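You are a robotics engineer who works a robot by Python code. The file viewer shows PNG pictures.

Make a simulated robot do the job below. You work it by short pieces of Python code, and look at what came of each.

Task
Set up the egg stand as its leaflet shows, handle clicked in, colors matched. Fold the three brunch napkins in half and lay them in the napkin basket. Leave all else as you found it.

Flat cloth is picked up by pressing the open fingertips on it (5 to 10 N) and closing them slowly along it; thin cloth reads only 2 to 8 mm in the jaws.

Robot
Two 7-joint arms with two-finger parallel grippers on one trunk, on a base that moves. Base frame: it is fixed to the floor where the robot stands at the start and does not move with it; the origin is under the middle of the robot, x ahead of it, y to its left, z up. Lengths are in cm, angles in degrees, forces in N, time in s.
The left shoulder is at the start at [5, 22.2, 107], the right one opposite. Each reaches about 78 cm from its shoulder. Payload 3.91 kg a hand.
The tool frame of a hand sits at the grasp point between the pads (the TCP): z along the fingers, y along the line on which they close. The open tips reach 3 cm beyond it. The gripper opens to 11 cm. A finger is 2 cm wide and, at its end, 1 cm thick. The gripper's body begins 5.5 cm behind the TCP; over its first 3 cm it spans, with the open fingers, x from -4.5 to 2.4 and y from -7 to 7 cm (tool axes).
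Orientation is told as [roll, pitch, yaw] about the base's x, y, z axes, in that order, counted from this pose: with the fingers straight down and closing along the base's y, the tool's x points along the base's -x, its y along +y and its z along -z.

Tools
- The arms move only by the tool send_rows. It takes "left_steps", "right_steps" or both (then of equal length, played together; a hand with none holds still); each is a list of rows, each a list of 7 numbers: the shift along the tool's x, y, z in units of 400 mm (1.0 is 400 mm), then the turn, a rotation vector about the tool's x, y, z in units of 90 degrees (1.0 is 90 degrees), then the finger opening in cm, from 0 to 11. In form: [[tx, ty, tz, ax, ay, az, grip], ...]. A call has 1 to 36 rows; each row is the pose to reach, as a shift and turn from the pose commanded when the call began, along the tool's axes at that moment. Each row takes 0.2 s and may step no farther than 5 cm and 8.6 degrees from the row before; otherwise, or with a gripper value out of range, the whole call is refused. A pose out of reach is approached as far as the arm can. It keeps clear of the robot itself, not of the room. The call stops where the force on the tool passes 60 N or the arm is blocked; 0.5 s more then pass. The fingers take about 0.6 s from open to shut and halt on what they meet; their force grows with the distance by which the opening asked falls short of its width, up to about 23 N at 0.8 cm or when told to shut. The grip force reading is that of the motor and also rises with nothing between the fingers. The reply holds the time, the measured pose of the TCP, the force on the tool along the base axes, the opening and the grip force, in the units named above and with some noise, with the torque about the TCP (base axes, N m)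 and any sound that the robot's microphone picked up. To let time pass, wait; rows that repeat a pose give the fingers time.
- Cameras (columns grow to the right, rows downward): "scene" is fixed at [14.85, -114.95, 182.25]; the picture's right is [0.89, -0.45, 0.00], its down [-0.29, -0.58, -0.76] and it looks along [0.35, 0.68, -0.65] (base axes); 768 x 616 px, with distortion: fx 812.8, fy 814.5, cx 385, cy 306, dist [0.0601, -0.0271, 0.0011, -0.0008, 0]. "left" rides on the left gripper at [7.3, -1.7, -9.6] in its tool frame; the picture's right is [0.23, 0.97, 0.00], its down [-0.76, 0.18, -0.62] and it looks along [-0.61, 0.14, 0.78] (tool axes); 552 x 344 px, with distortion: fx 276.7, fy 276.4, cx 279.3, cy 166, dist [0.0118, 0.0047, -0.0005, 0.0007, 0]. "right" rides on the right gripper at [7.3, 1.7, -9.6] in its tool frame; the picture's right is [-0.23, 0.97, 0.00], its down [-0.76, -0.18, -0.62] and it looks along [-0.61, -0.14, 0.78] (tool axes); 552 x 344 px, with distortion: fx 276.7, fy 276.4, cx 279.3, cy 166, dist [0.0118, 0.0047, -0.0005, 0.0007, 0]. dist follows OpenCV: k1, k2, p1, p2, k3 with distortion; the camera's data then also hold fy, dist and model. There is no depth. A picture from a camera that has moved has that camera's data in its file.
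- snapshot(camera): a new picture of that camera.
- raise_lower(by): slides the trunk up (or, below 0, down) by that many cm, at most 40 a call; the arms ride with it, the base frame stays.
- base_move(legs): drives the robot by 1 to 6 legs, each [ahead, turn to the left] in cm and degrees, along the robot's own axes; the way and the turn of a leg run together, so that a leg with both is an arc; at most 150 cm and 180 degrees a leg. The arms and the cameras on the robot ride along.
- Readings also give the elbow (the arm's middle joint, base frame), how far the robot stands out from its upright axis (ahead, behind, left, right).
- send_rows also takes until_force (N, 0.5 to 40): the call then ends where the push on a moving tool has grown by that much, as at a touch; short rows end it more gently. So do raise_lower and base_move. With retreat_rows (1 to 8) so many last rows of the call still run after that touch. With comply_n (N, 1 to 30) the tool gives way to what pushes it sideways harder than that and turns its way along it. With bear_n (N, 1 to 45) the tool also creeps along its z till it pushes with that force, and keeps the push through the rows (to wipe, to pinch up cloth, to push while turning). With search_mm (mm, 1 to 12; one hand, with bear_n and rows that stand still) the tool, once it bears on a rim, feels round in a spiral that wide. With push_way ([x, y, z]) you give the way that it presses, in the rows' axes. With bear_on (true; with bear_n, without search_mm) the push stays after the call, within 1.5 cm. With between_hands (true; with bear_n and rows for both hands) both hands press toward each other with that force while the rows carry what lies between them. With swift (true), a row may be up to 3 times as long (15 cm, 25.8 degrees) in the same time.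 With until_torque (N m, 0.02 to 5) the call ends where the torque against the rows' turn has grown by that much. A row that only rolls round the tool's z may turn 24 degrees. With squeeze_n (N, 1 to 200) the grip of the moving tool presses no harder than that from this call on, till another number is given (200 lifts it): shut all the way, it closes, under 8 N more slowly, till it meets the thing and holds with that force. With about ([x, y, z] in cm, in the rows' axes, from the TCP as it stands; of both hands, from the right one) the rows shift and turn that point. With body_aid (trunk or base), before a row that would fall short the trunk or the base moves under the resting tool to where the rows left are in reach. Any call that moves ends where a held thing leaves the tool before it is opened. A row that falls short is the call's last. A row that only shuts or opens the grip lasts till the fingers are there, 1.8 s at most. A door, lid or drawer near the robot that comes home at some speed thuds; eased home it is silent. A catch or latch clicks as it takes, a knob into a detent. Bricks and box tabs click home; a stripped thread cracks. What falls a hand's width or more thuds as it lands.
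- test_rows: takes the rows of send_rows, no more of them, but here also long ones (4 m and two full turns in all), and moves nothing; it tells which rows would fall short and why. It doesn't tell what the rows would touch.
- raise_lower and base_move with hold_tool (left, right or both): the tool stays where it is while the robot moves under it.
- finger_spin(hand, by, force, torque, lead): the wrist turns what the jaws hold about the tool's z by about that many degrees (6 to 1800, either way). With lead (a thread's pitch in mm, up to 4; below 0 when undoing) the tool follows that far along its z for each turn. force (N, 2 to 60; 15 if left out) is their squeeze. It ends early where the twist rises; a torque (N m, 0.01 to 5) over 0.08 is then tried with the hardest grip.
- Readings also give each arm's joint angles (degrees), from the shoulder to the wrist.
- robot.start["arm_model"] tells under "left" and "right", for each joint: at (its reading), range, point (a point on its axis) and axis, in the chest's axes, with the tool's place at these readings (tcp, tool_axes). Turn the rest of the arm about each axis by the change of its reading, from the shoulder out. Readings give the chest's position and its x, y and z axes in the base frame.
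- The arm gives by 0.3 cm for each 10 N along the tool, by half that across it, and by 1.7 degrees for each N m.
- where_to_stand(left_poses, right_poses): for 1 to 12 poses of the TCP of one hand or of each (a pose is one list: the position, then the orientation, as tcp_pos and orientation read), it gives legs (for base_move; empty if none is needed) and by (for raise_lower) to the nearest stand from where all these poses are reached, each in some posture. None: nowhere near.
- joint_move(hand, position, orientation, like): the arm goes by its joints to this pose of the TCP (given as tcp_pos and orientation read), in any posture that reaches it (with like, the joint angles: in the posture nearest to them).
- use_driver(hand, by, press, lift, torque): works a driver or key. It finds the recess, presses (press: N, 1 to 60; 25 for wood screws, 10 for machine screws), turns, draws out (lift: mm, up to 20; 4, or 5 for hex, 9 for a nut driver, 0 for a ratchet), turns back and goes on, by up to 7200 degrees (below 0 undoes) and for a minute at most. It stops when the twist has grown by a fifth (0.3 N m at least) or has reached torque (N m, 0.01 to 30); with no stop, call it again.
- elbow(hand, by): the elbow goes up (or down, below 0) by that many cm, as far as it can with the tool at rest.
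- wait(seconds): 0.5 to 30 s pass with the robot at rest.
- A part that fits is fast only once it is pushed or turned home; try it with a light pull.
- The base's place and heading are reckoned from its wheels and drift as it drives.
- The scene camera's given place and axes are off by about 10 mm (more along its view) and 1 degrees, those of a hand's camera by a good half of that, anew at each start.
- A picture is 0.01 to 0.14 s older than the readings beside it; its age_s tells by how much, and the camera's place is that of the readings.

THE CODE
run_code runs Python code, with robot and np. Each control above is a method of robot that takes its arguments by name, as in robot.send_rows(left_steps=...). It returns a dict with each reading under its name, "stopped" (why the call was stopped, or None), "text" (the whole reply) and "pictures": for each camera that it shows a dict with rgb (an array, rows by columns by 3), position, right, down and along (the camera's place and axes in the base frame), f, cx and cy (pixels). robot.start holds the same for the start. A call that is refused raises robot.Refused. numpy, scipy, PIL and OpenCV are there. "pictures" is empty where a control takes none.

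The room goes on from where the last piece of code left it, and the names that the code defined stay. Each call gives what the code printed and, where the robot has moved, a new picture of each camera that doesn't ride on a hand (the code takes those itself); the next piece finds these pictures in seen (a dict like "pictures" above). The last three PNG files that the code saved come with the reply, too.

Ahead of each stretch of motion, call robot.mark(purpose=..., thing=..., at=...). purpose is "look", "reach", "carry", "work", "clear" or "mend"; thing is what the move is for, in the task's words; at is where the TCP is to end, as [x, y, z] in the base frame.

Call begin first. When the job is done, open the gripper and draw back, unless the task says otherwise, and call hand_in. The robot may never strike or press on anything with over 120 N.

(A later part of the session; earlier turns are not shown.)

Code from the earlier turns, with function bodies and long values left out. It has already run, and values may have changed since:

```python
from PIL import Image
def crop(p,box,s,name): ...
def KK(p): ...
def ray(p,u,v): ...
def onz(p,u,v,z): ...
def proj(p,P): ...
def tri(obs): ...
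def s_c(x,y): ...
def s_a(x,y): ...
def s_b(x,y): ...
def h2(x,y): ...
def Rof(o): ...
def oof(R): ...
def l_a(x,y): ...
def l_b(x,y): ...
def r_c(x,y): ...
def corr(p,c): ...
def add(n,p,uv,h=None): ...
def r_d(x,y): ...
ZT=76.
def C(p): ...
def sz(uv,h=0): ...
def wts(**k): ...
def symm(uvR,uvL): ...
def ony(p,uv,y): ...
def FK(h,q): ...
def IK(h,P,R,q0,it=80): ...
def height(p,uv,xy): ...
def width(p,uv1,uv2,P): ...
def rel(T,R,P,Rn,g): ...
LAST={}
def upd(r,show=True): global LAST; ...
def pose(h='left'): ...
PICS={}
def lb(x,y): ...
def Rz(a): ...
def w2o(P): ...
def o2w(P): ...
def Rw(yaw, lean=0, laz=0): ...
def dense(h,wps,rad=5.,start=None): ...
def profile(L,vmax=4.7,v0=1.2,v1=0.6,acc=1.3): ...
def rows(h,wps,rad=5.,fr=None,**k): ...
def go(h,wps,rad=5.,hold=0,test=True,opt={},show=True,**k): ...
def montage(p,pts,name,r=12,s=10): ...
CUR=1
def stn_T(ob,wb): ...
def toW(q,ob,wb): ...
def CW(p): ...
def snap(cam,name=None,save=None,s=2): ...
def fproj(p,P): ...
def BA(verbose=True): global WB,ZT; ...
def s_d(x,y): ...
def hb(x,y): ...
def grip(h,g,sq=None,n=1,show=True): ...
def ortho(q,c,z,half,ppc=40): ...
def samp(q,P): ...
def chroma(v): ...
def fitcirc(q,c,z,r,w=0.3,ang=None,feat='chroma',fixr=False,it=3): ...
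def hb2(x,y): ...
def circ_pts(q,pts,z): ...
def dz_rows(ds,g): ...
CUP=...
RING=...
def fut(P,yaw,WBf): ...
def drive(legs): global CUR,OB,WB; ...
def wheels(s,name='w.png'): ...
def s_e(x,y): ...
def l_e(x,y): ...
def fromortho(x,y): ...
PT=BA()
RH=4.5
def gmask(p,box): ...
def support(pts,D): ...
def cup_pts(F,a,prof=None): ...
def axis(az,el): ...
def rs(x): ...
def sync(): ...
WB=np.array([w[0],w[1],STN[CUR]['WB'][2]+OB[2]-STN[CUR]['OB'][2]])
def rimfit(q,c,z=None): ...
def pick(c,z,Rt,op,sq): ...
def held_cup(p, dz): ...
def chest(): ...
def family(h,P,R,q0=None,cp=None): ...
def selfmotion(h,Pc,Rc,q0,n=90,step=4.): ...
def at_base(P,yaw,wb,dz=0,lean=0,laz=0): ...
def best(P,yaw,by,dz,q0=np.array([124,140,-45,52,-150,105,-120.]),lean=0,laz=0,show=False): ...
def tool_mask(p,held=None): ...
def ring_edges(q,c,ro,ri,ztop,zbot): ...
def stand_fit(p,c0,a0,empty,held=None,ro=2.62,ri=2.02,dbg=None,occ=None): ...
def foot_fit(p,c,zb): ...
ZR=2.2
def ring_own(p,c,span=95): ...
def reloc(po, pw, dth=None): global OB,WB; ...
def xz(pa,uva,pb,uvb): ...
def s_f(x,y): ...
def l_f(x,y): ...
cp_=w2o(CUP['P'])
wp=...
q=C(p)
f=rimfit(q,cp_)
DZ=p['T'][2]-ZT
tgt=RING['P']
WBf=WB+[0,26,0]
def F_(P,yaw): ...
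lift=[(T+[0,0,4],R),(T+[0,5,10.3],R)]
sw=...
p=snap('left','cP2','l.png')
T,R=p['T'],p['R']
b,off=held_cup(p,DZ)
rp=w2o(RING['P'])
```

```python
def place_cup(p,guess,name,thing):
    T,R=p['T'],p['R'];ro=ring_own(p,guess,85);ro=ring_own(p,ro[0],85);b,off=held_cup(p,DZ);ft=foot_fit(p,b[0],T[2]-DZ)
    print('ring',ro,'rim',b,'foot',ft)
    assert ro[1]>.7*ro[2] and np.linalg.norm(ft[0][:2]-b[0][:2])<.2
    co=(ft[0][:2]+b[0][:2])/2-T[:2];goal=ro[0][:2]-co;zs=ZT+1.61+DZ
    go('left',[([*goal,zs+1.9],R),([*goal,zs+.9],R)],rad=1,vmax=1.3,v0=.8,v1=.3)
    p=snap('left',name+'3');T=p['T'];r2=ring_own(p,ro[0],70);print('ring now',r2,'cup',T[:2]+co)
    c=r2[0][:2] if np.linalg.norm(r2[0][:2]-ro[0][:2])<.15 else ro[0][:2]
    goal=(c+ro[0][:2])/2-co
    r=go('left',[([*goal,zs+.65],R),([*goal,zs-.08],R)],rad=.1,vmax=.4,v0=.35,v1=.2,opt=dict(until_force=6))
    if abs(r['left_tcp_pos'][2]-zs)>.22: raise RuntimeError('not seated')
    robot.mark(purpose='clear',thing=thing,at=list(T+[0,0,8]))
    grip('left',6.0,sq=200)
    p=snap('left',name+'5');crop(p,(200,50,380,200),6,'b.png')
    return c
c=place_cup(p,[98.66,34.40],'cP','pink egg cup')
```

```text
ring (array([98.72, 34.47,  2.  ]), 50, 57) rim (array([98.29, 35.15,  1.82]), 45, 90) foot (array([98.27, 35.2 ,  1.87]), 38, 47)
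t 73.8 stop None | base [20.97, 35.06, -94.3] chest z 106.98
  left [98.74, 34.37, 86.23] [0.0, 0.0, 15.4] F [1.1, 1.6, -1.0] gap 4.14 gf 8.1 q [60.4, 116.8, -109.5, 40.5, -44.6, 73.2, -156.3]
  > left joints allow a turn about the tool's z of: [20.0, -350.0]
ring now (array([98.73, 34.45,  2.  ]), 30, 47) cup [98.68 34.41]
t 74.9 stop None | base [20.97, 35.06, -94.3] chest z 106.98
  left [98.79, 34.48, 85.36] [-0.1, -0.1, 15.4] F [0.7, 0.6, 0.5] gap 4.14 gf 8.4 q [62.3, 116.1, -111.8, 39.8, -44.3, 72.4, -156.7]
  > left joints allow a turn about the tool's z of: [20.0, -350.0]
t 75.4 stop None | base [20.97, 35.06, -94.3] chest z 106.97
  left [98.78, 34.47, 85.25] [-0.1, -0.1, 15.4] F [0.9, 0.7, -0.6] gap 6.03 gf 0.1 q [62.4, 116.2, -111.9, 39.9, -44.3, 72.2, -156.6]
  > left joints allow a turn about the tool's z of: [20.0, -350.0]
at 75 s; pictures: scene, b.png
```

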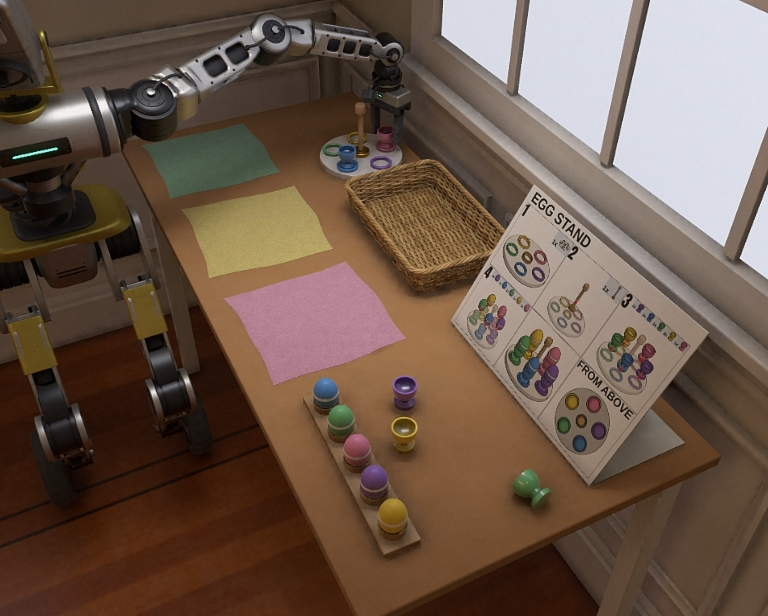

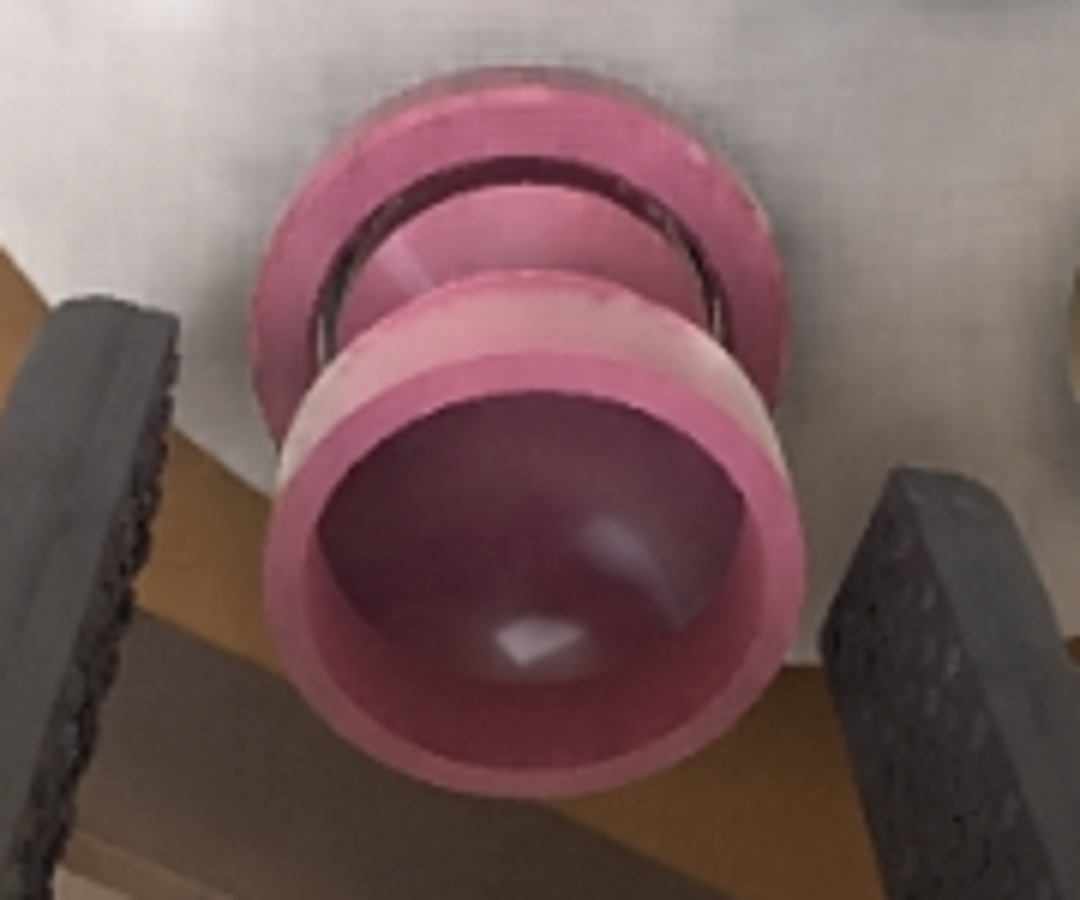

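```python
reloc(c,RING['P'])
T,R=pose();WBf=np.array([17.5,17,-90])
Ph,Rhv=fut([*CUP['V'][:2],ZT+10.5],60,WBf)
robot.mark(purpose='reach',thing='purple egg cup',at=list(w2o([*CUP['V'][:2],ZT+6])))
wp=[(T+[0,0,8],R,6.0),(w2o([93,24,ZT+15.5]),Rw(25),6.3),(w2o([76,0,ZT+14.5]),Rw(45),7),(Ph,Rhv,7.2)]
go('left',wp,rad=7)
drive([[WB[1]-17,0]])
p=snap('left','cV0','l.png');q=C(p);f=rimfit(q,onz(q,284,100,ZT+RH));print(f,w2o(CUP['V']))
```

```text
WB [ 17.25  35.57 -89.9 ]
t 79.8 stop None | base [20.97, 35.06, -94.3] chest z 107.05
  left [60.32, -18.79, 88.1] [0.3, -0.2, 55.6] F [0.8, 0.5, -1.1] gap 7.24 gf 0.1 q [-54.4, 139.2, 17.8, 68.7, -43.1, 63.5, -31.7]
  > left joints allow a turn about the tool's z of: [150.0, -210.0]
t 81.2 stop None | base [19.51, 17.08, -94.0] chest z 107.05
  left [58.96, -37.18, 88.01] [0.4, -0.4, 55.6] F [0.3, -0.1, -1.1] gap 7.24 gf 0.1 q [-54.3, 139.2, 17.7, 68.7, -43.0, 63.5, -31.7]
WB guess [ 17.17  17.53 -89.6 ]
((array([ 58.94, -37.28,   2.1 ]), 16, 71), (array([ 58.76, -37.06,   1.79]), 45, 90)) [ 58.88 -37.26  82.28]
at 81 s; pictures: scene, l.png
```

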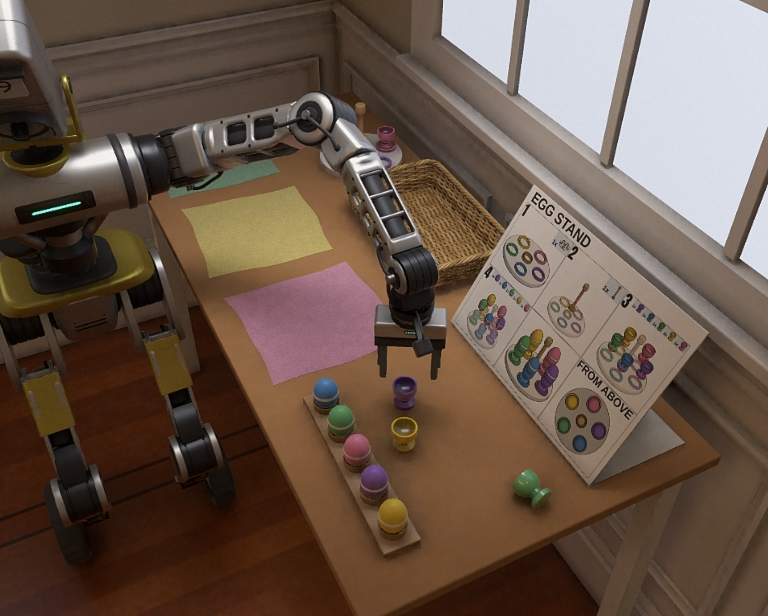

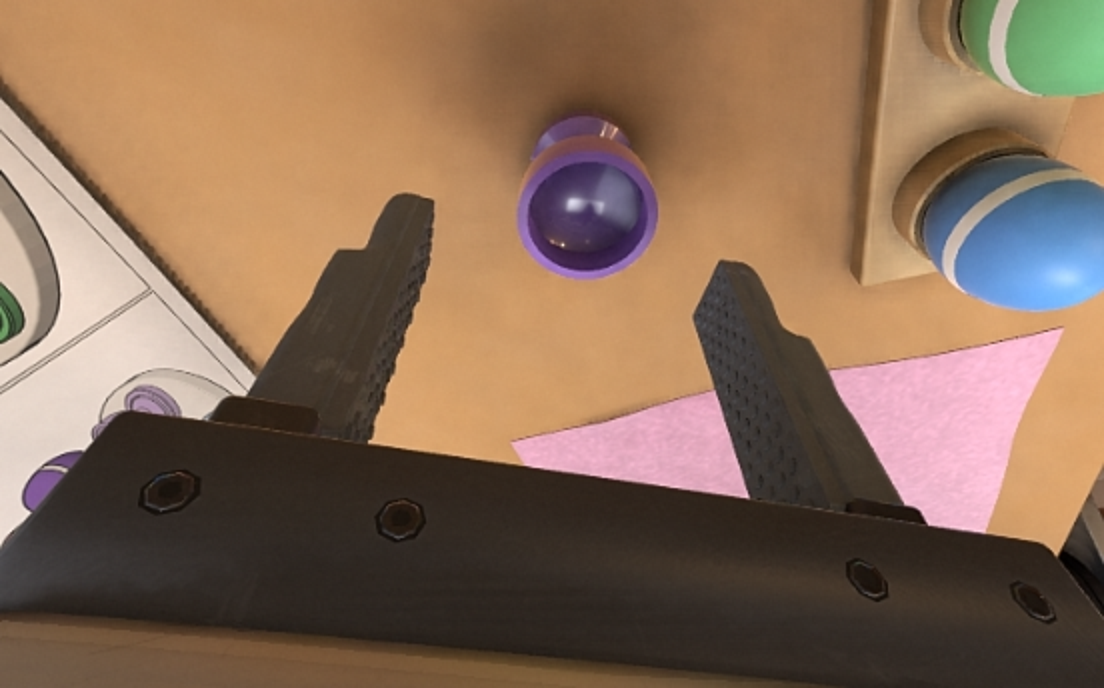

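```python
def snap(cam,name=None,save=None,s=2):
    r=robot.snapshot(camera=cam);p=r['pictures'][cam];p['cam']=cam;p['stn']=CUR
    if 'left_tcp_pos' in r: upd(r,False)
    if cam!='scene': p['T'],p['R']=pose(cam);p['gap']=LAST[cam+'_finger_gap']
    if name: PICS[name]=p
    if save: crop(p,(0,0,p['rgb'].shape[1],p['rgb'].shape[0]),s,save)
    return p
r=robot.snapshot(camera='left');print(list(r.keys()),r['text'])
p=snap('left','cV0b');print(p['position'],PICS['cV0']['position'],p['age_s'],PICS['cV0']['age_s'])
for pp in (PICS['cV0'],p):
    q=C(pp);print(rimfit(q,onz(q,*h2(587,214),ZT+RH)),onz(q,*h2(1063,327),ZT+.15),onz(q,*h2(511,442),ZT+.15))
print(w2o(PT['p2']),w2o(PT['p3']))
```

```text
['stopped', 'text', 'taken', 'pictures'] taken
[ 56.19 -44.21  97.6 ] [ 56.19 -44.21  97.6 ] 0.044 0.044
((array([ 58.55, -36.72,   2.1 ]), 71, 71), (array([ 58.54, -36.74,   1.81]), 83, 90)) [ 41.11 -21.8   77.86] [ 67.25 -23.63  77.86]
((array([ 58.55, -36.72,   2.1 ]), 71, 71), (array([ 58.54, -36.74,   1.81]), 82, 90)) [ 41.11 -21.8   77.86] [ 67.25 -23.63  77.86]
[ 41.47 -22.09  77.85] [ 67.56 -23.97  77.88]
at 81 s; pictures: none, as the robot has not moved
```

```python
def pick_cup(c,Rt,name,z=6.0):
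    global DZ
    T,R=pose();z=ZT+z
    r=go('left',[([c[0],c[1],(T[2]+z)/2+.8],Rt,7.2),([c[0],c[1],z],Rt,7.2)],rad=1,vmax=2.5,opt=dict(until_force=7))
    if r['stopped'] or abs(r['left_tcp_pos'][2]-z)>.3: raise RuntimeError('descent blocked')
    p=snap('left');a,b=rimfit(C(p),c);off=p['R'].T@(np.r_[b[0][:2],p['T'][2]]-p['T']);print('offset before closing',off,b)
    if np.abs(off[:2]).max()>.35 or b[1]<40: raise RuntimeError('off centre')
    grip('left',0,sq=10);assert 3.9<LAST['left_finger_gap']<4.3
    p=snap('left',name+'1');DZ=p['T'][2]-ZT;print(DZ,held_cup(p,DZ))
pick_cup([58.54,-36.73],Rw(60),'cV')
reloc([58.54,-36.73],CUP['V']+[0,0,0])
tgt=RING['V'];T,R=pose()
robot.mark(purpose='carry',thing='purple egg cup',at=list(w2o(tgt+[0,0,1.6+DZ])))
sw=[(T+[0,0,7],R),(w2o([72,-12,ZT+16.3]),Rw(72)),(w2o([88,14,ZT+16.3]),Rw(95)),(w2o(tgt+[0,-3.5,16]),Rw(106)),(w2o(tgt+[0,-.3,1.6+DZ+3.2]),Rw(109))]
go('left',sw,rad=7,vmax=4.2)
p=snap('left','cV2','l.png')
rp=w2o(tgt);Image.fromarray(ortho(C(p),rp,ZT+ZR,5,100)).save('b.png');print(rp)
```

```text
t 83.4 stop None | base [19.51, 17.09, -94.0] chest z 107.05
  left [58.54, -36.62, 83.85] [0.0, 0.1, 55.7] F [0.3, -0.6, -1.0] gap 7.24 gf 0.1 q [-58.7, 139.0, 17.5, 70.7, -43.9, 57.0, -30.3]
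  > left joints allow a turn about the tool's z of: [150.0, -210.0]
offset before closing [ 0.1  -0.08  0.  ] (array([ 58.55, -36.75,   1.81]), 75, 90)
t 86.0 stop None | base [19.51, 17.09, -94.0] chest z 107.05
  left [58.55, -36.64, 83.86] [0.0, 0.1, 55.7] F [0.4, -0.6, -1.0] gap 4.14 gf 8.5 q [-58.7, 139.0, 17.5, 70.7, -43.9, 57.0, -30.4]
  > left joints allow a turn about the tool's z of: [150.0, -210.0]
6.149841807777875 ((array([ 58.43, -36.67,   1.81]), 64, 90), array([0.09, 0.08, 1.65]))
WB [ 17.55  17.04 -89.6 ]
t 91.3 stop None | base [19.51, 17.09, -94.0] chest z 107.01
  left [93.29, 28.51, 88.52] [-0.3, 0.0, 104.4] F [0.3, 0.6, -2.0] gap 4.14 gf 8.5 q [63.6, 133.6, -114.5, 49.0, -45.7, 72.3, -77.4]
  > left joints allow a turn about the tool's z of: [100.0, -270.0]
[93.26 28.86 77.68]
at 91 s; pictures: scene, l.png, b.png
```

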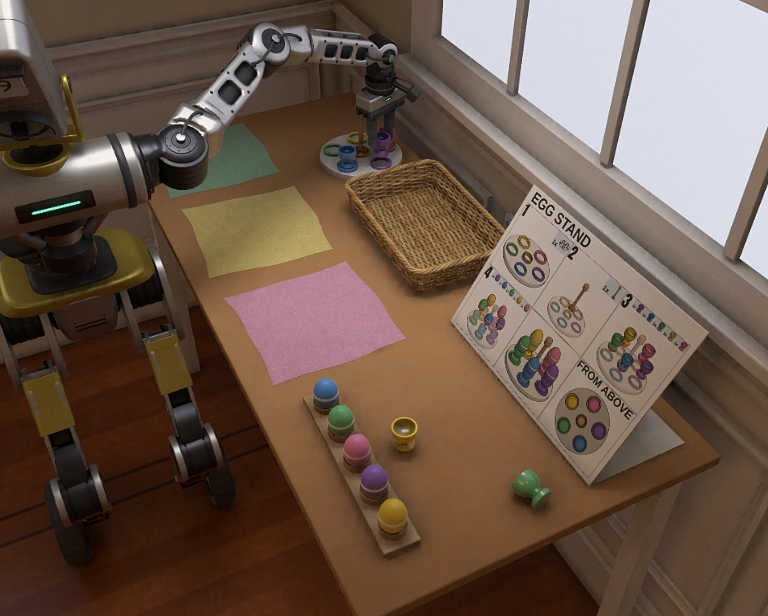

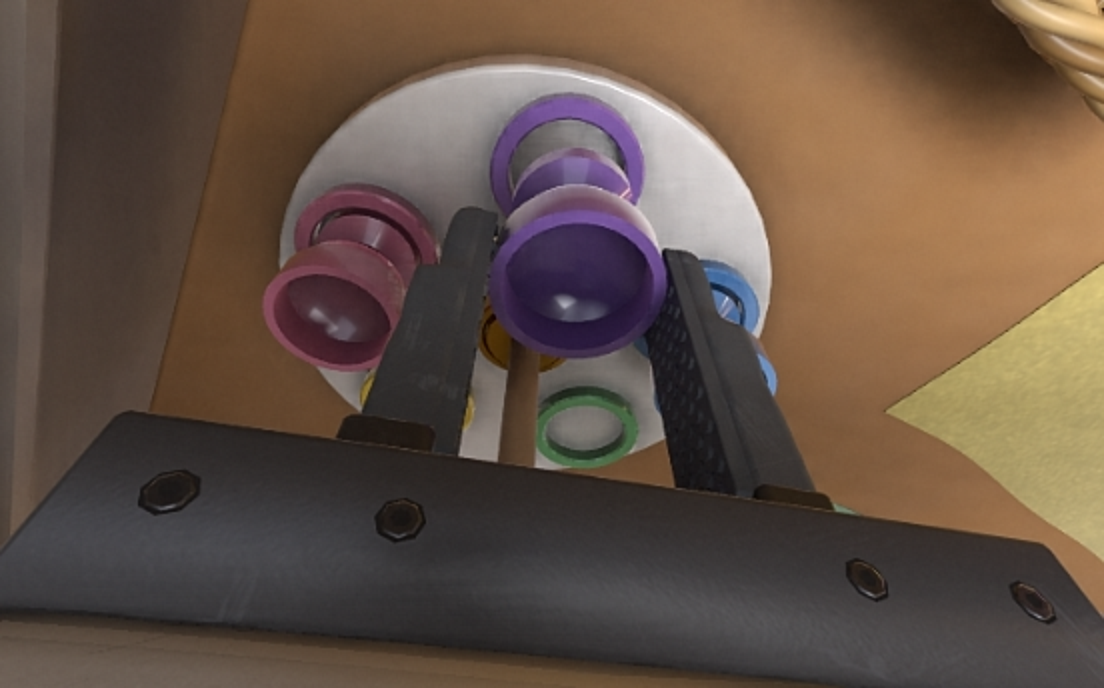

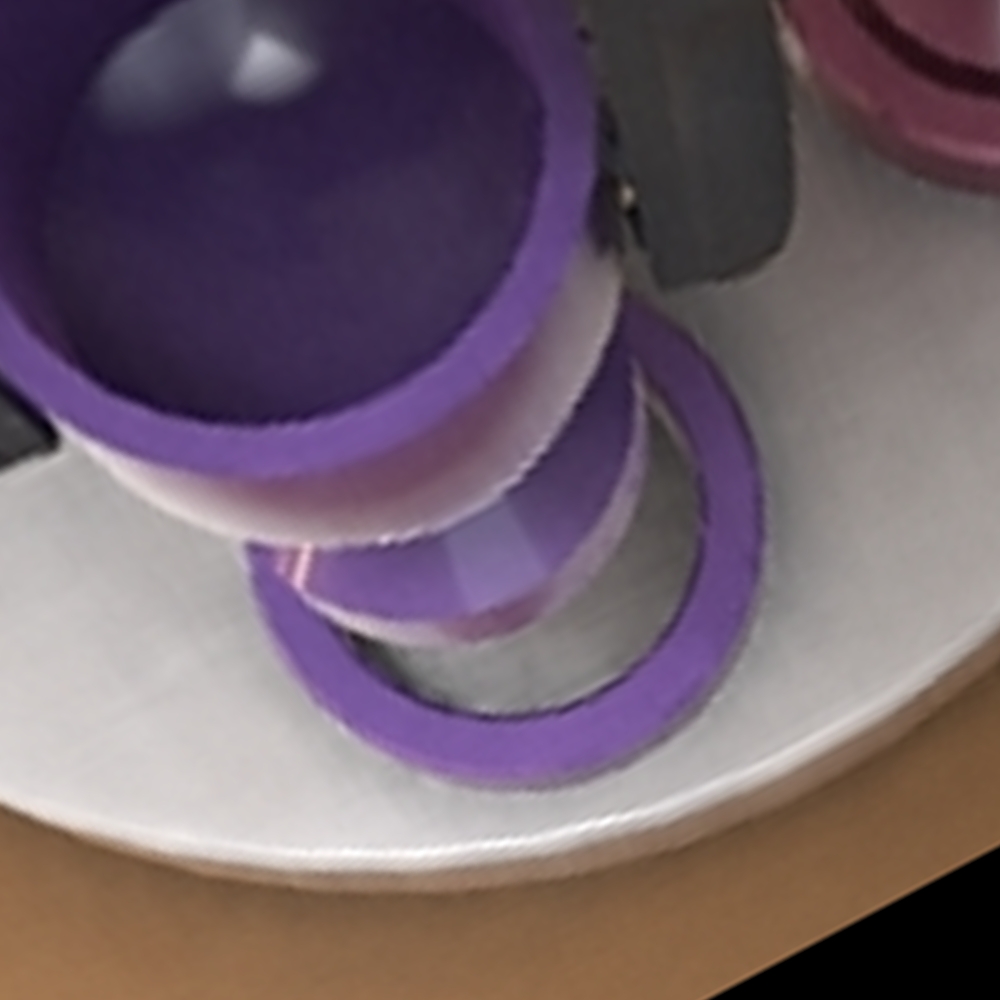

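```python
c=place_cup(p,[93.31,28.70],'cV','purple egg cup')
```

```text
ring (array([93.28, 28.72,  2.  ]), 56, 57) rim (array([93.18, 28.51,  1.82]), 63, 90) foot (array([93.04, 28.74,  1.87]), 41, 47)
Traceback (most recent call last):
  File "code50", line 2, in <module>
    c=place_cup(p,[93.31,28.70],'cV','purple egg cup')
  File "code46", line 5, in place_cup
    assert ro[1]>.7*ro[2] and np.linalg.norm(ft[0][:2]-b[0][:2])<.2
           ^^^^^^^^^^^^^^^^^^^^^^^^^^^^^^^^^^^^^^^^^^^^^^^^^^^^^^^^
AssertionError
at 91 s; pictures: none, as the robot has not moved
```

```python
q=C(p);T=p['T']
pts=[fproj(q,np.array([rp[0]+x/100-5,rp[1]-(y/100-5),ZT+ZR])) for x,y in[(312,602),(380,637),(460,644),(540,618),(607,560),(645,465)]]
print(circ_pts(q,pts,T[2]-DZ))
def foot_fit(p,c,zb):
    q=C(p);az=np.degrees(np.arctan2(*(q['position'][:2]-np.array(c[:2]))[::-1]))
    return fitcirc(q,c,zb,1.87,w=.12,ang=az+np.arange(-60,61,3),fixr=True,feat='chroma',it=2)
print(foot_fit(p,[93.18,28.51],T[2]-DZ))
print(foot_fit(PICS['cV1'],[58.43,-36.67],ZT),PICS['cV1']['T'])
a=PICS['cV1']['rgb'][60:190,235:345];b_=p['rgb'][60:190,235:345]
Image.fromarray(np.hstack([a,b_])).resize((1320,780),Image.BICUBIC).save('a.png')
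```

```text
(array([93.24, 28.48,  1.8 ]), np.float64(0.00488489770897238))
(array([93.2 , 28.53,  1.87]), 40, 41)
(array([ 58.44, -36.65,   1.87]), 35, 41) [ 58.55 -36.64  83.86]
at 91 s; pictures: a.png
```

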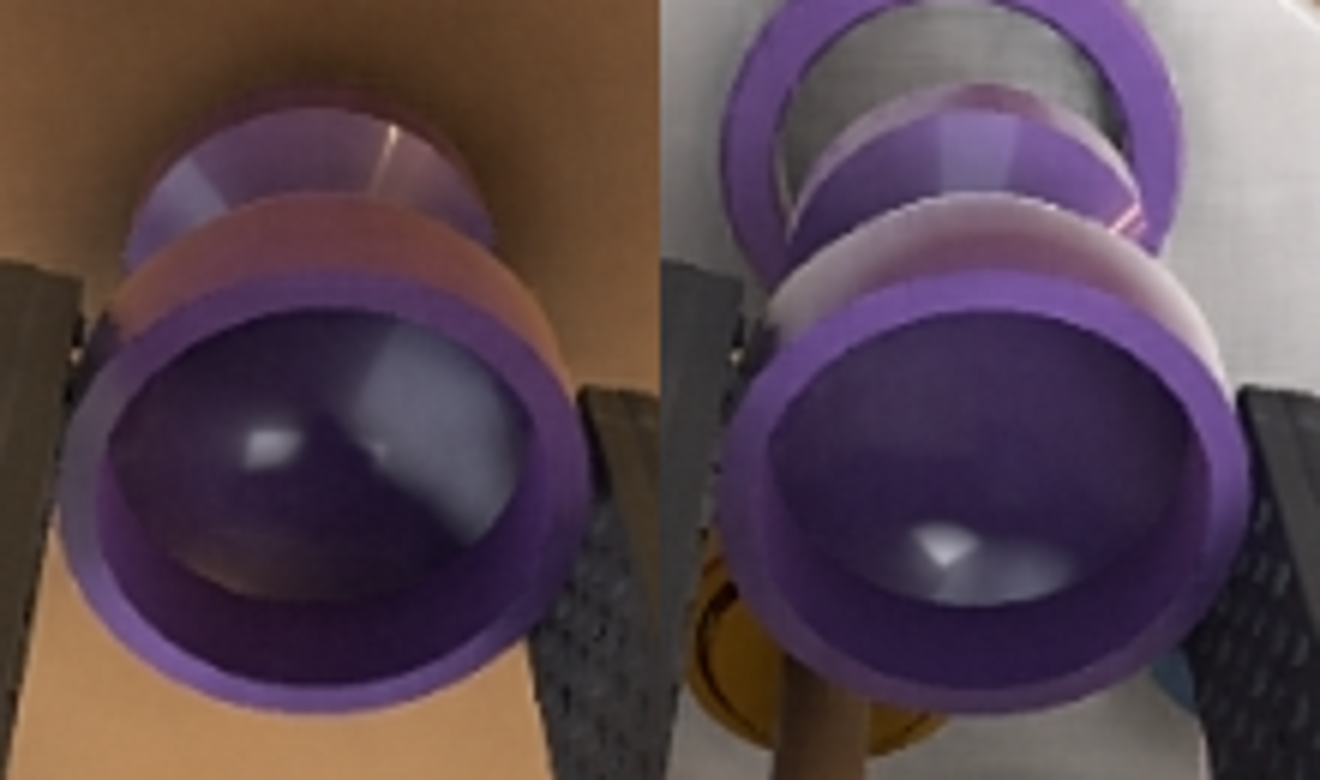

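```python
c=place_cup(p,[93.28,28.72],'cV','purple egg cup')
reloc(c,RING['V'])
T,R=pose();cy=w2o(CUP['Y']);robot.mark(purpose='reach',thing='yellow egg cup',at=[cy[0],cy[1],ZT+6])
wp=[(T+[0,0,7.5],R,6.0),(w2o([87,12,ZT+15]),Rw(95),6.5),(w2o([69,-22,ZT+14]),Rw(62),7.2),([cy[0],cy[1],ZT+10.5],Rw(45),7.2)]
go('left',wp,rad=7)
p=snap('left','cY0','l.png');q=C(p);f=rimfit(q,cy);print(f,cy)
```

```text
ring (array([93.27, 28.72,  2.  ]), 56, 57) rim (array([93.18, 28.51,  1.82]), 63, 90) foot (array([93.21, 28.53,  1.87]), 40, 41)
t 92.2 stop None | base [19.51, 17.09, -94.0] chest z 107.01
  left [93.39, 28.68, 86.35] [-0.3, 0.0, 104.4] F [0.9, 0.8, -2.1] gap 4.14 gf 8.8 q [66.9, 132.5, -117.5, 48.0, -46.3, 70.5, -77.7]
  > left joints allow a turn about the tool's z of: [100.0, -270.0]
ring now (array([93.27, 28.72,  2.  ]), 39, 47) cup [93.29 28.69]
t 93.3 stop None | base [19.51, 17.09, -94.0] chest z 107.02
  left [93.35, 28.8, 85.5] [-0.3, 0.0, 104.5] F [1.9, 1.5, 0.5] gap 4.14 gf 8.4 q [68.2, 132.2, -118.8, 47.7, -46.6, 69.8, -77.8]
  > left joints allow a turn about the tool's z of: [100.0, -270.0]
t 93.9 stop None | base [19.51, 17.09, -94.0] chest z 107.01
  left [93.35, 28.81, 85.4] [0.1, 0.3, 104.5] F [1.3, 1.1, -1.3] gap 6.03 gf 0.2 q [68.8, 132.0, -119.0, 47.0, -46.4, 70.3, -78.2]
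  > left joints allow a turn about the tool's z of: [100.0, -270.0]
WB [ 17.53  17.18 -89.6 ]
t 101.5 stop None | base [19.52, 17.09, -94.0] chest z 107.07
  left [53.66, -44.51, 87.89] [0.1, -0.1, 40.5] F [1.1, 0.9, -1.1] gap 7.24 gf 0.0 q [86.4, 36.9, -80.5, 41.5, -97.4, 92.8, -41.2]
  > left joints allow a turn about the tool's z of: [130.0, -210.0]
((array([ 53.43, -44.69,   2.1 ]), 31, 71), (array([ 53.48, -44.56,   1.92]), 28, 90)) [ 53.64 -44.45  82.31]
at 101 s; pictures: scene, b.png, l.png
```

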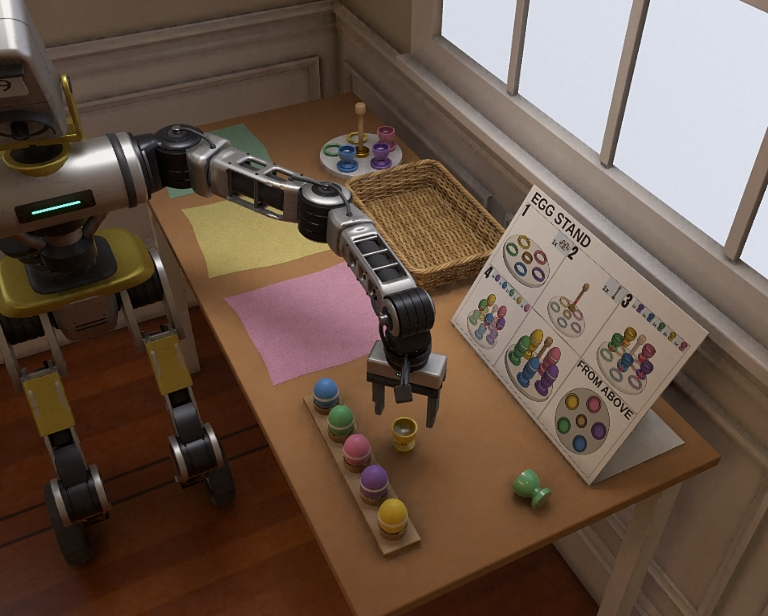

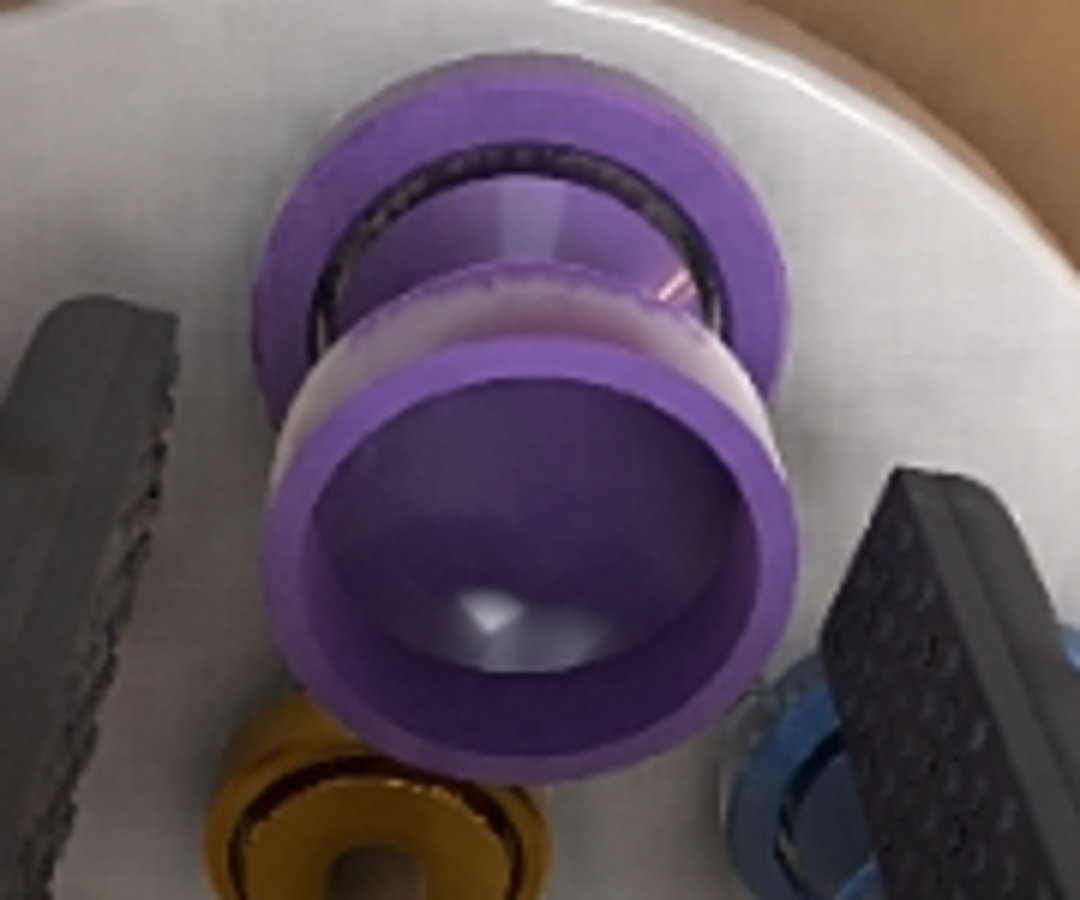

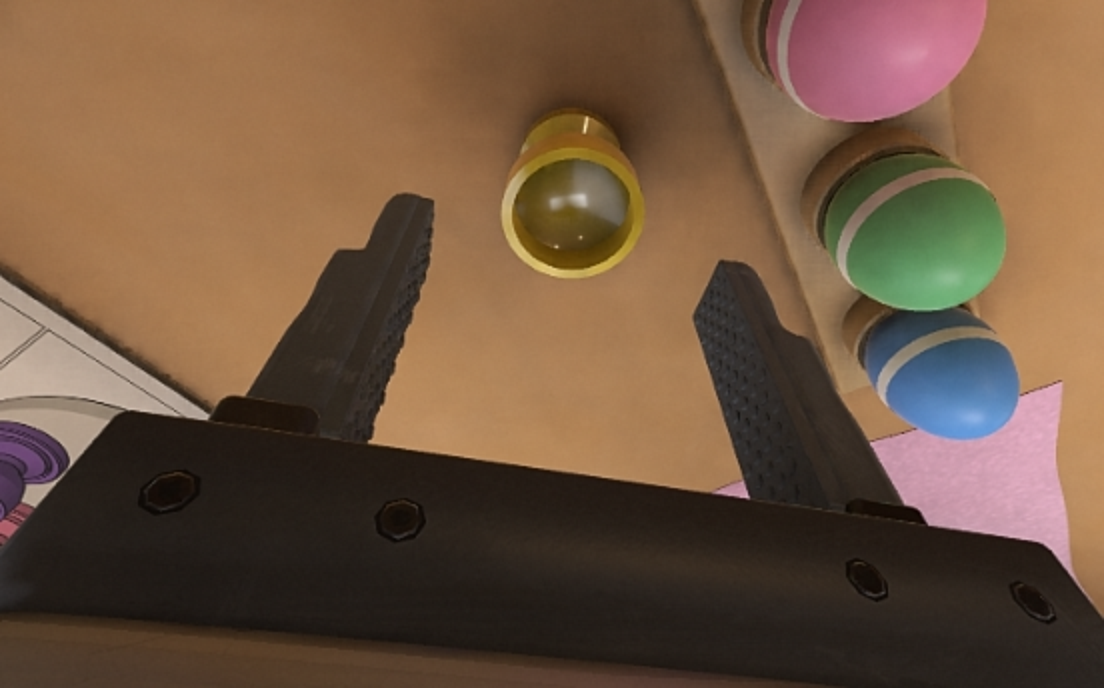

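```python
def rimfit(q,c,z=None):
    z=ZT+RH if z is None else z
    A=np.radians(np.arange(0,360,8));D=np.stack([np.cos(A),np.sin(A)],1);g=np.arange(-.8,.81,.05);best=None
    G=np.stack(np.meshgrid(g,g),-1).reshape(-1,2)+np.array(c[:2])
    def ringv(r):
        P=np.concatenate([G[:,None,:]+r*D[None],np.full((len(G),len(D),1),z)],-1);return samp(q,P)[0]
    a,m,b=ringv(1.7),ringv(1.96),ringv(2.22)
    sc_=np.sqrt(np.linalg.norm(m-a,axis=-1)).mean(1)+np.sqrt(np.linalg.norm(m-b,axis=-1)).mean(1)+.05*(m-a).mean((1,2))
    c=G[sc_.argmax()]
    return c,fitcirc(q,c,z,1.81,w=.12,feat='rgb',fixr=True)
print(rimfit(q,cy),onz(q,*h2(572,212),ZT+RH))
print(rimfit(C(PICS['cV0']),[58.9,-37.2]))
```

```text
(array([ 53.64, -44.45]), (array([ 53.64, -44.41,   1.81]), 82, 90)) [ 53.55 -44.59  82.21]
(array([ 58.55, -36.75]), (array([ 58.54, -36.74,   1.81]), 83, 90))
at 101 s; pictures: none, as the robot has not moved
```

```python
pick_cup([53.64,-44.42],Rw(45),'cY')
tgt=RING['Y'];T,R=pose()
robot.mark(purpose='carry',thing='yellow egg cup',at=list(w2o(tgt+[0,0,1.6+DZ])))
go('left',[(T+[0,0,5],R),(T+[4,6,10.3],R)],rad=3,vmax=3.5)
drive([[-15,0]])
sw=[(w2o([80,4,ZT+19]),Rw(75)),(w2o([89.5,32,ZT+23]),Rw(100)),(w2o(tgt+[0,.5,23]),Rw(107)),(w2o(tgt+[0,.3,1.6+DZ+3.2]),Rw(107))]
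go('left',sw,rad=4.5,vmax=4.2)
p=snap('left','cY2','l.png')
rp=w2o(tgt);Image.fromarray(ortho(C(p),rp,ZT+ZR,5,100)).save('b.png');print(rp)
```

```text
t 103.6 stop None | base [19.52, 17.09, -94.0] chest z 107.07
  left [53.67, -44.44, 83.72] [0.1, -0.3, 40.6] F [1.1, 0.3, -1.2] gap 7.24 gf 0.0 q [82.1, 36.5, -80.9, 40.7, -97.6, 88.3, -41.5]
  > left joints allow a turn about the tool's z of: [130.0, -210.0]
offset before closing [-0.02  0.03  0.  ] (array([ 53.67, -44.4 ,   1.81]), 81, 90)
t 105.8 stop None | base [19.51, 17.09, -94.0] chest z 107.07
  left [53.66, -44.44, 83.71] [0.1, -0.2, 40.6] F [1.1, 0.4, -1.2] gap 4.07 gf 8.6 q [82.1, 36.5, -80.8, 40.7, -97.6, 88.3, -41.5]
  > left joints allow a turn about the tool's z of: [130.0, -210.0]
5.9998418077778695 ((array([ 53.64, -44.36,   1.82]), 74, 90), array([-0.04,  0.07,  1.5 ]))
t 107.5 stop None | base [19.51, 17.09, -94.0] chest z 107.07
  left [57.64, -38.36, 93.98] [0.0, -0.2, 40.5] F [0.4, 0.7, -1.8] gap 4.07 gf 8.4 q [90.5, 53.7, -78.3, 64.6, -95.1, 101.2, -34.9]
  > left joints allow a turn about the tool's z of: [130.0, -200.0]
t 109.1 stop None | base [20.52, 31.52, -94.6] chest z 107.07
  left [58.7, -23.72, 93.97] [0.1, -0.3, 40.5] F [0.4, 0.9, -1.1] gap 4.07 gf 8.6 q [90.5, 53.6, -78.3, 64.4, -95.1, 101.3, -35.1]
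WB guess [ 17.43  31.64 -90.2 ]
t 114.5 stop None | base [20.59, 31.79, -94.2] chest z 107.05
  left [94.16, 41.96, 88.39] [-0.2, -0.2, 102.5] F [0.6, 1.0, -2.2] gap 4.07 gf 8.6 q [87.3, 137.9, -91.5, 52.1, -86.7, 88.5, -69.2]
  > left joints allow a turn about the tool's z of: [100.0, -240.0]
[94.17 41.62 77.68]
at 114 s; pictures: scene, l.png, b.png
```

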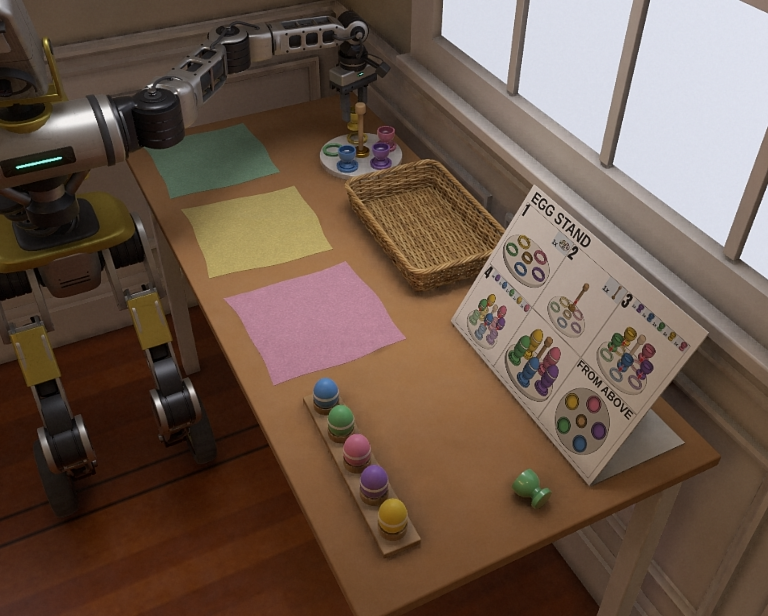

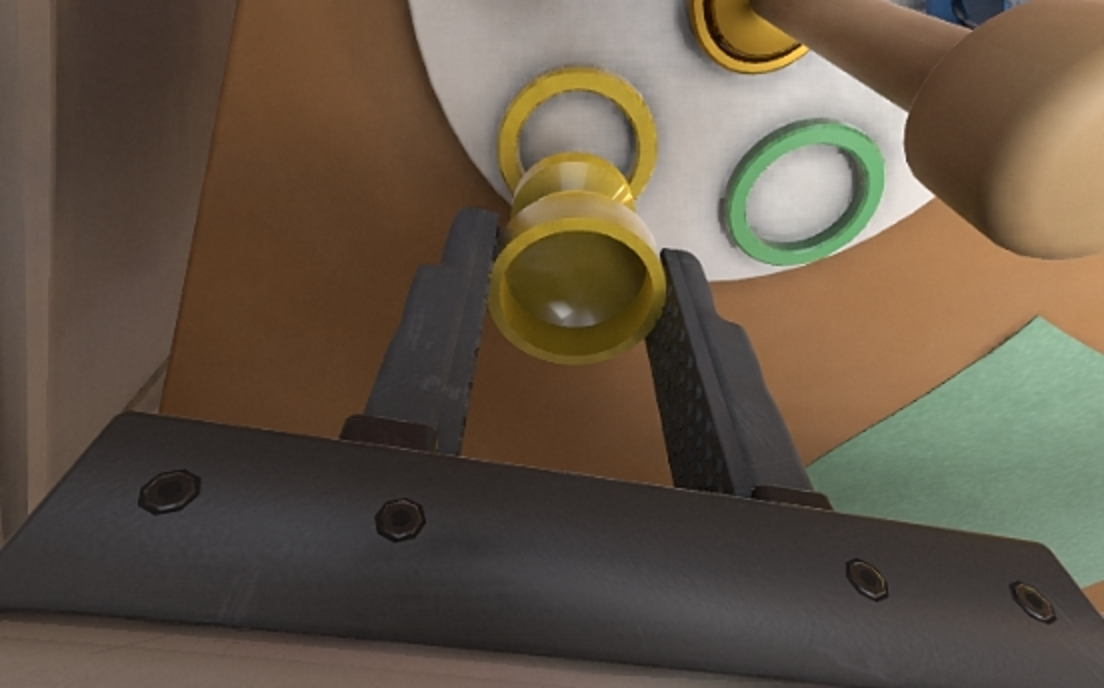

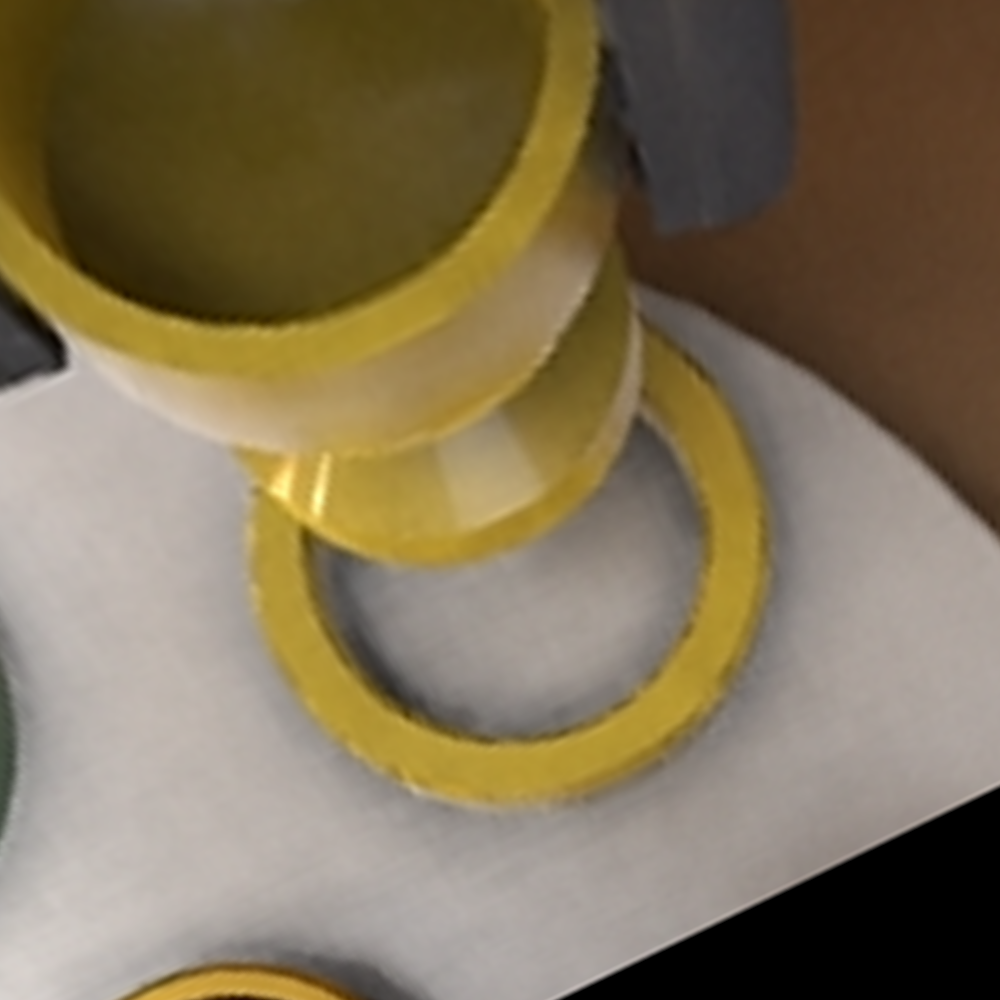

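```python
c=place_cup(p,[94.25,41.19],'cY','yellow egg cup')
reloc(c,RING['Y'])
s=snap('scene','s4');crop(s,(495,455,565,520),14,'a.png')
```

```text
ring (array([94.23, 41.26,  2.  ]), 52, 57) rim (array([94.03, 42.05,  1.81]), 61, 90) foot (array([94.04, 42.06,  1.87]), 37, 41)
t 115.5 stop None | base [20.6, 31.79, -94.2] chest z 107.05
  left [94.38, 41.12, 86.2] [-0.2, -0.2, 102.5] F [0.1, 0.4, -1.5] gap 4.07 gf 8.4 q [89.9, 136.9, -94.6, 52.2, -87.2, 86.2, -68.2]
  > left joints allow a turn about the tool's z of: [100.0, -240.0]
ring now (array([94.23, 41.27,  2.  ]), 37, 47) cup [94.25 41.21]
t 116.6 stop None | base [20.6, 31.79, -94.2] chest z 107.06
  left [94.35, 41.19, 85.37] [-0.2, -0.2, 102.5] F [0.3, -0.6, -1.1] gap 4.07 gf 8.0 q [90.9, 136.9, -95.9, 51.9, -87.5, 85.4, -68.3]
  > left joints allow a turn about the tool's z of: [100.0, -240.0]
t 117.2 stop None | base [20.59, 31.79, -94.2] chest z 107.05
  left [94.35, 41.23, 85.26] [0.2, 0.2, 102.5] F [0.2, -0.4, -1.8] gap 5.98 gf 0.1 q [91.1, 136.7, -95.9, 51.2, -87.2, 85.6, -68.9]
  > left joints allow a turn about the tool's z of: [100.0, -240.0]
WB [ 17.39  32.26 -89.8 ]
at 117 s; pictures: scene, b.png, a.png
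```

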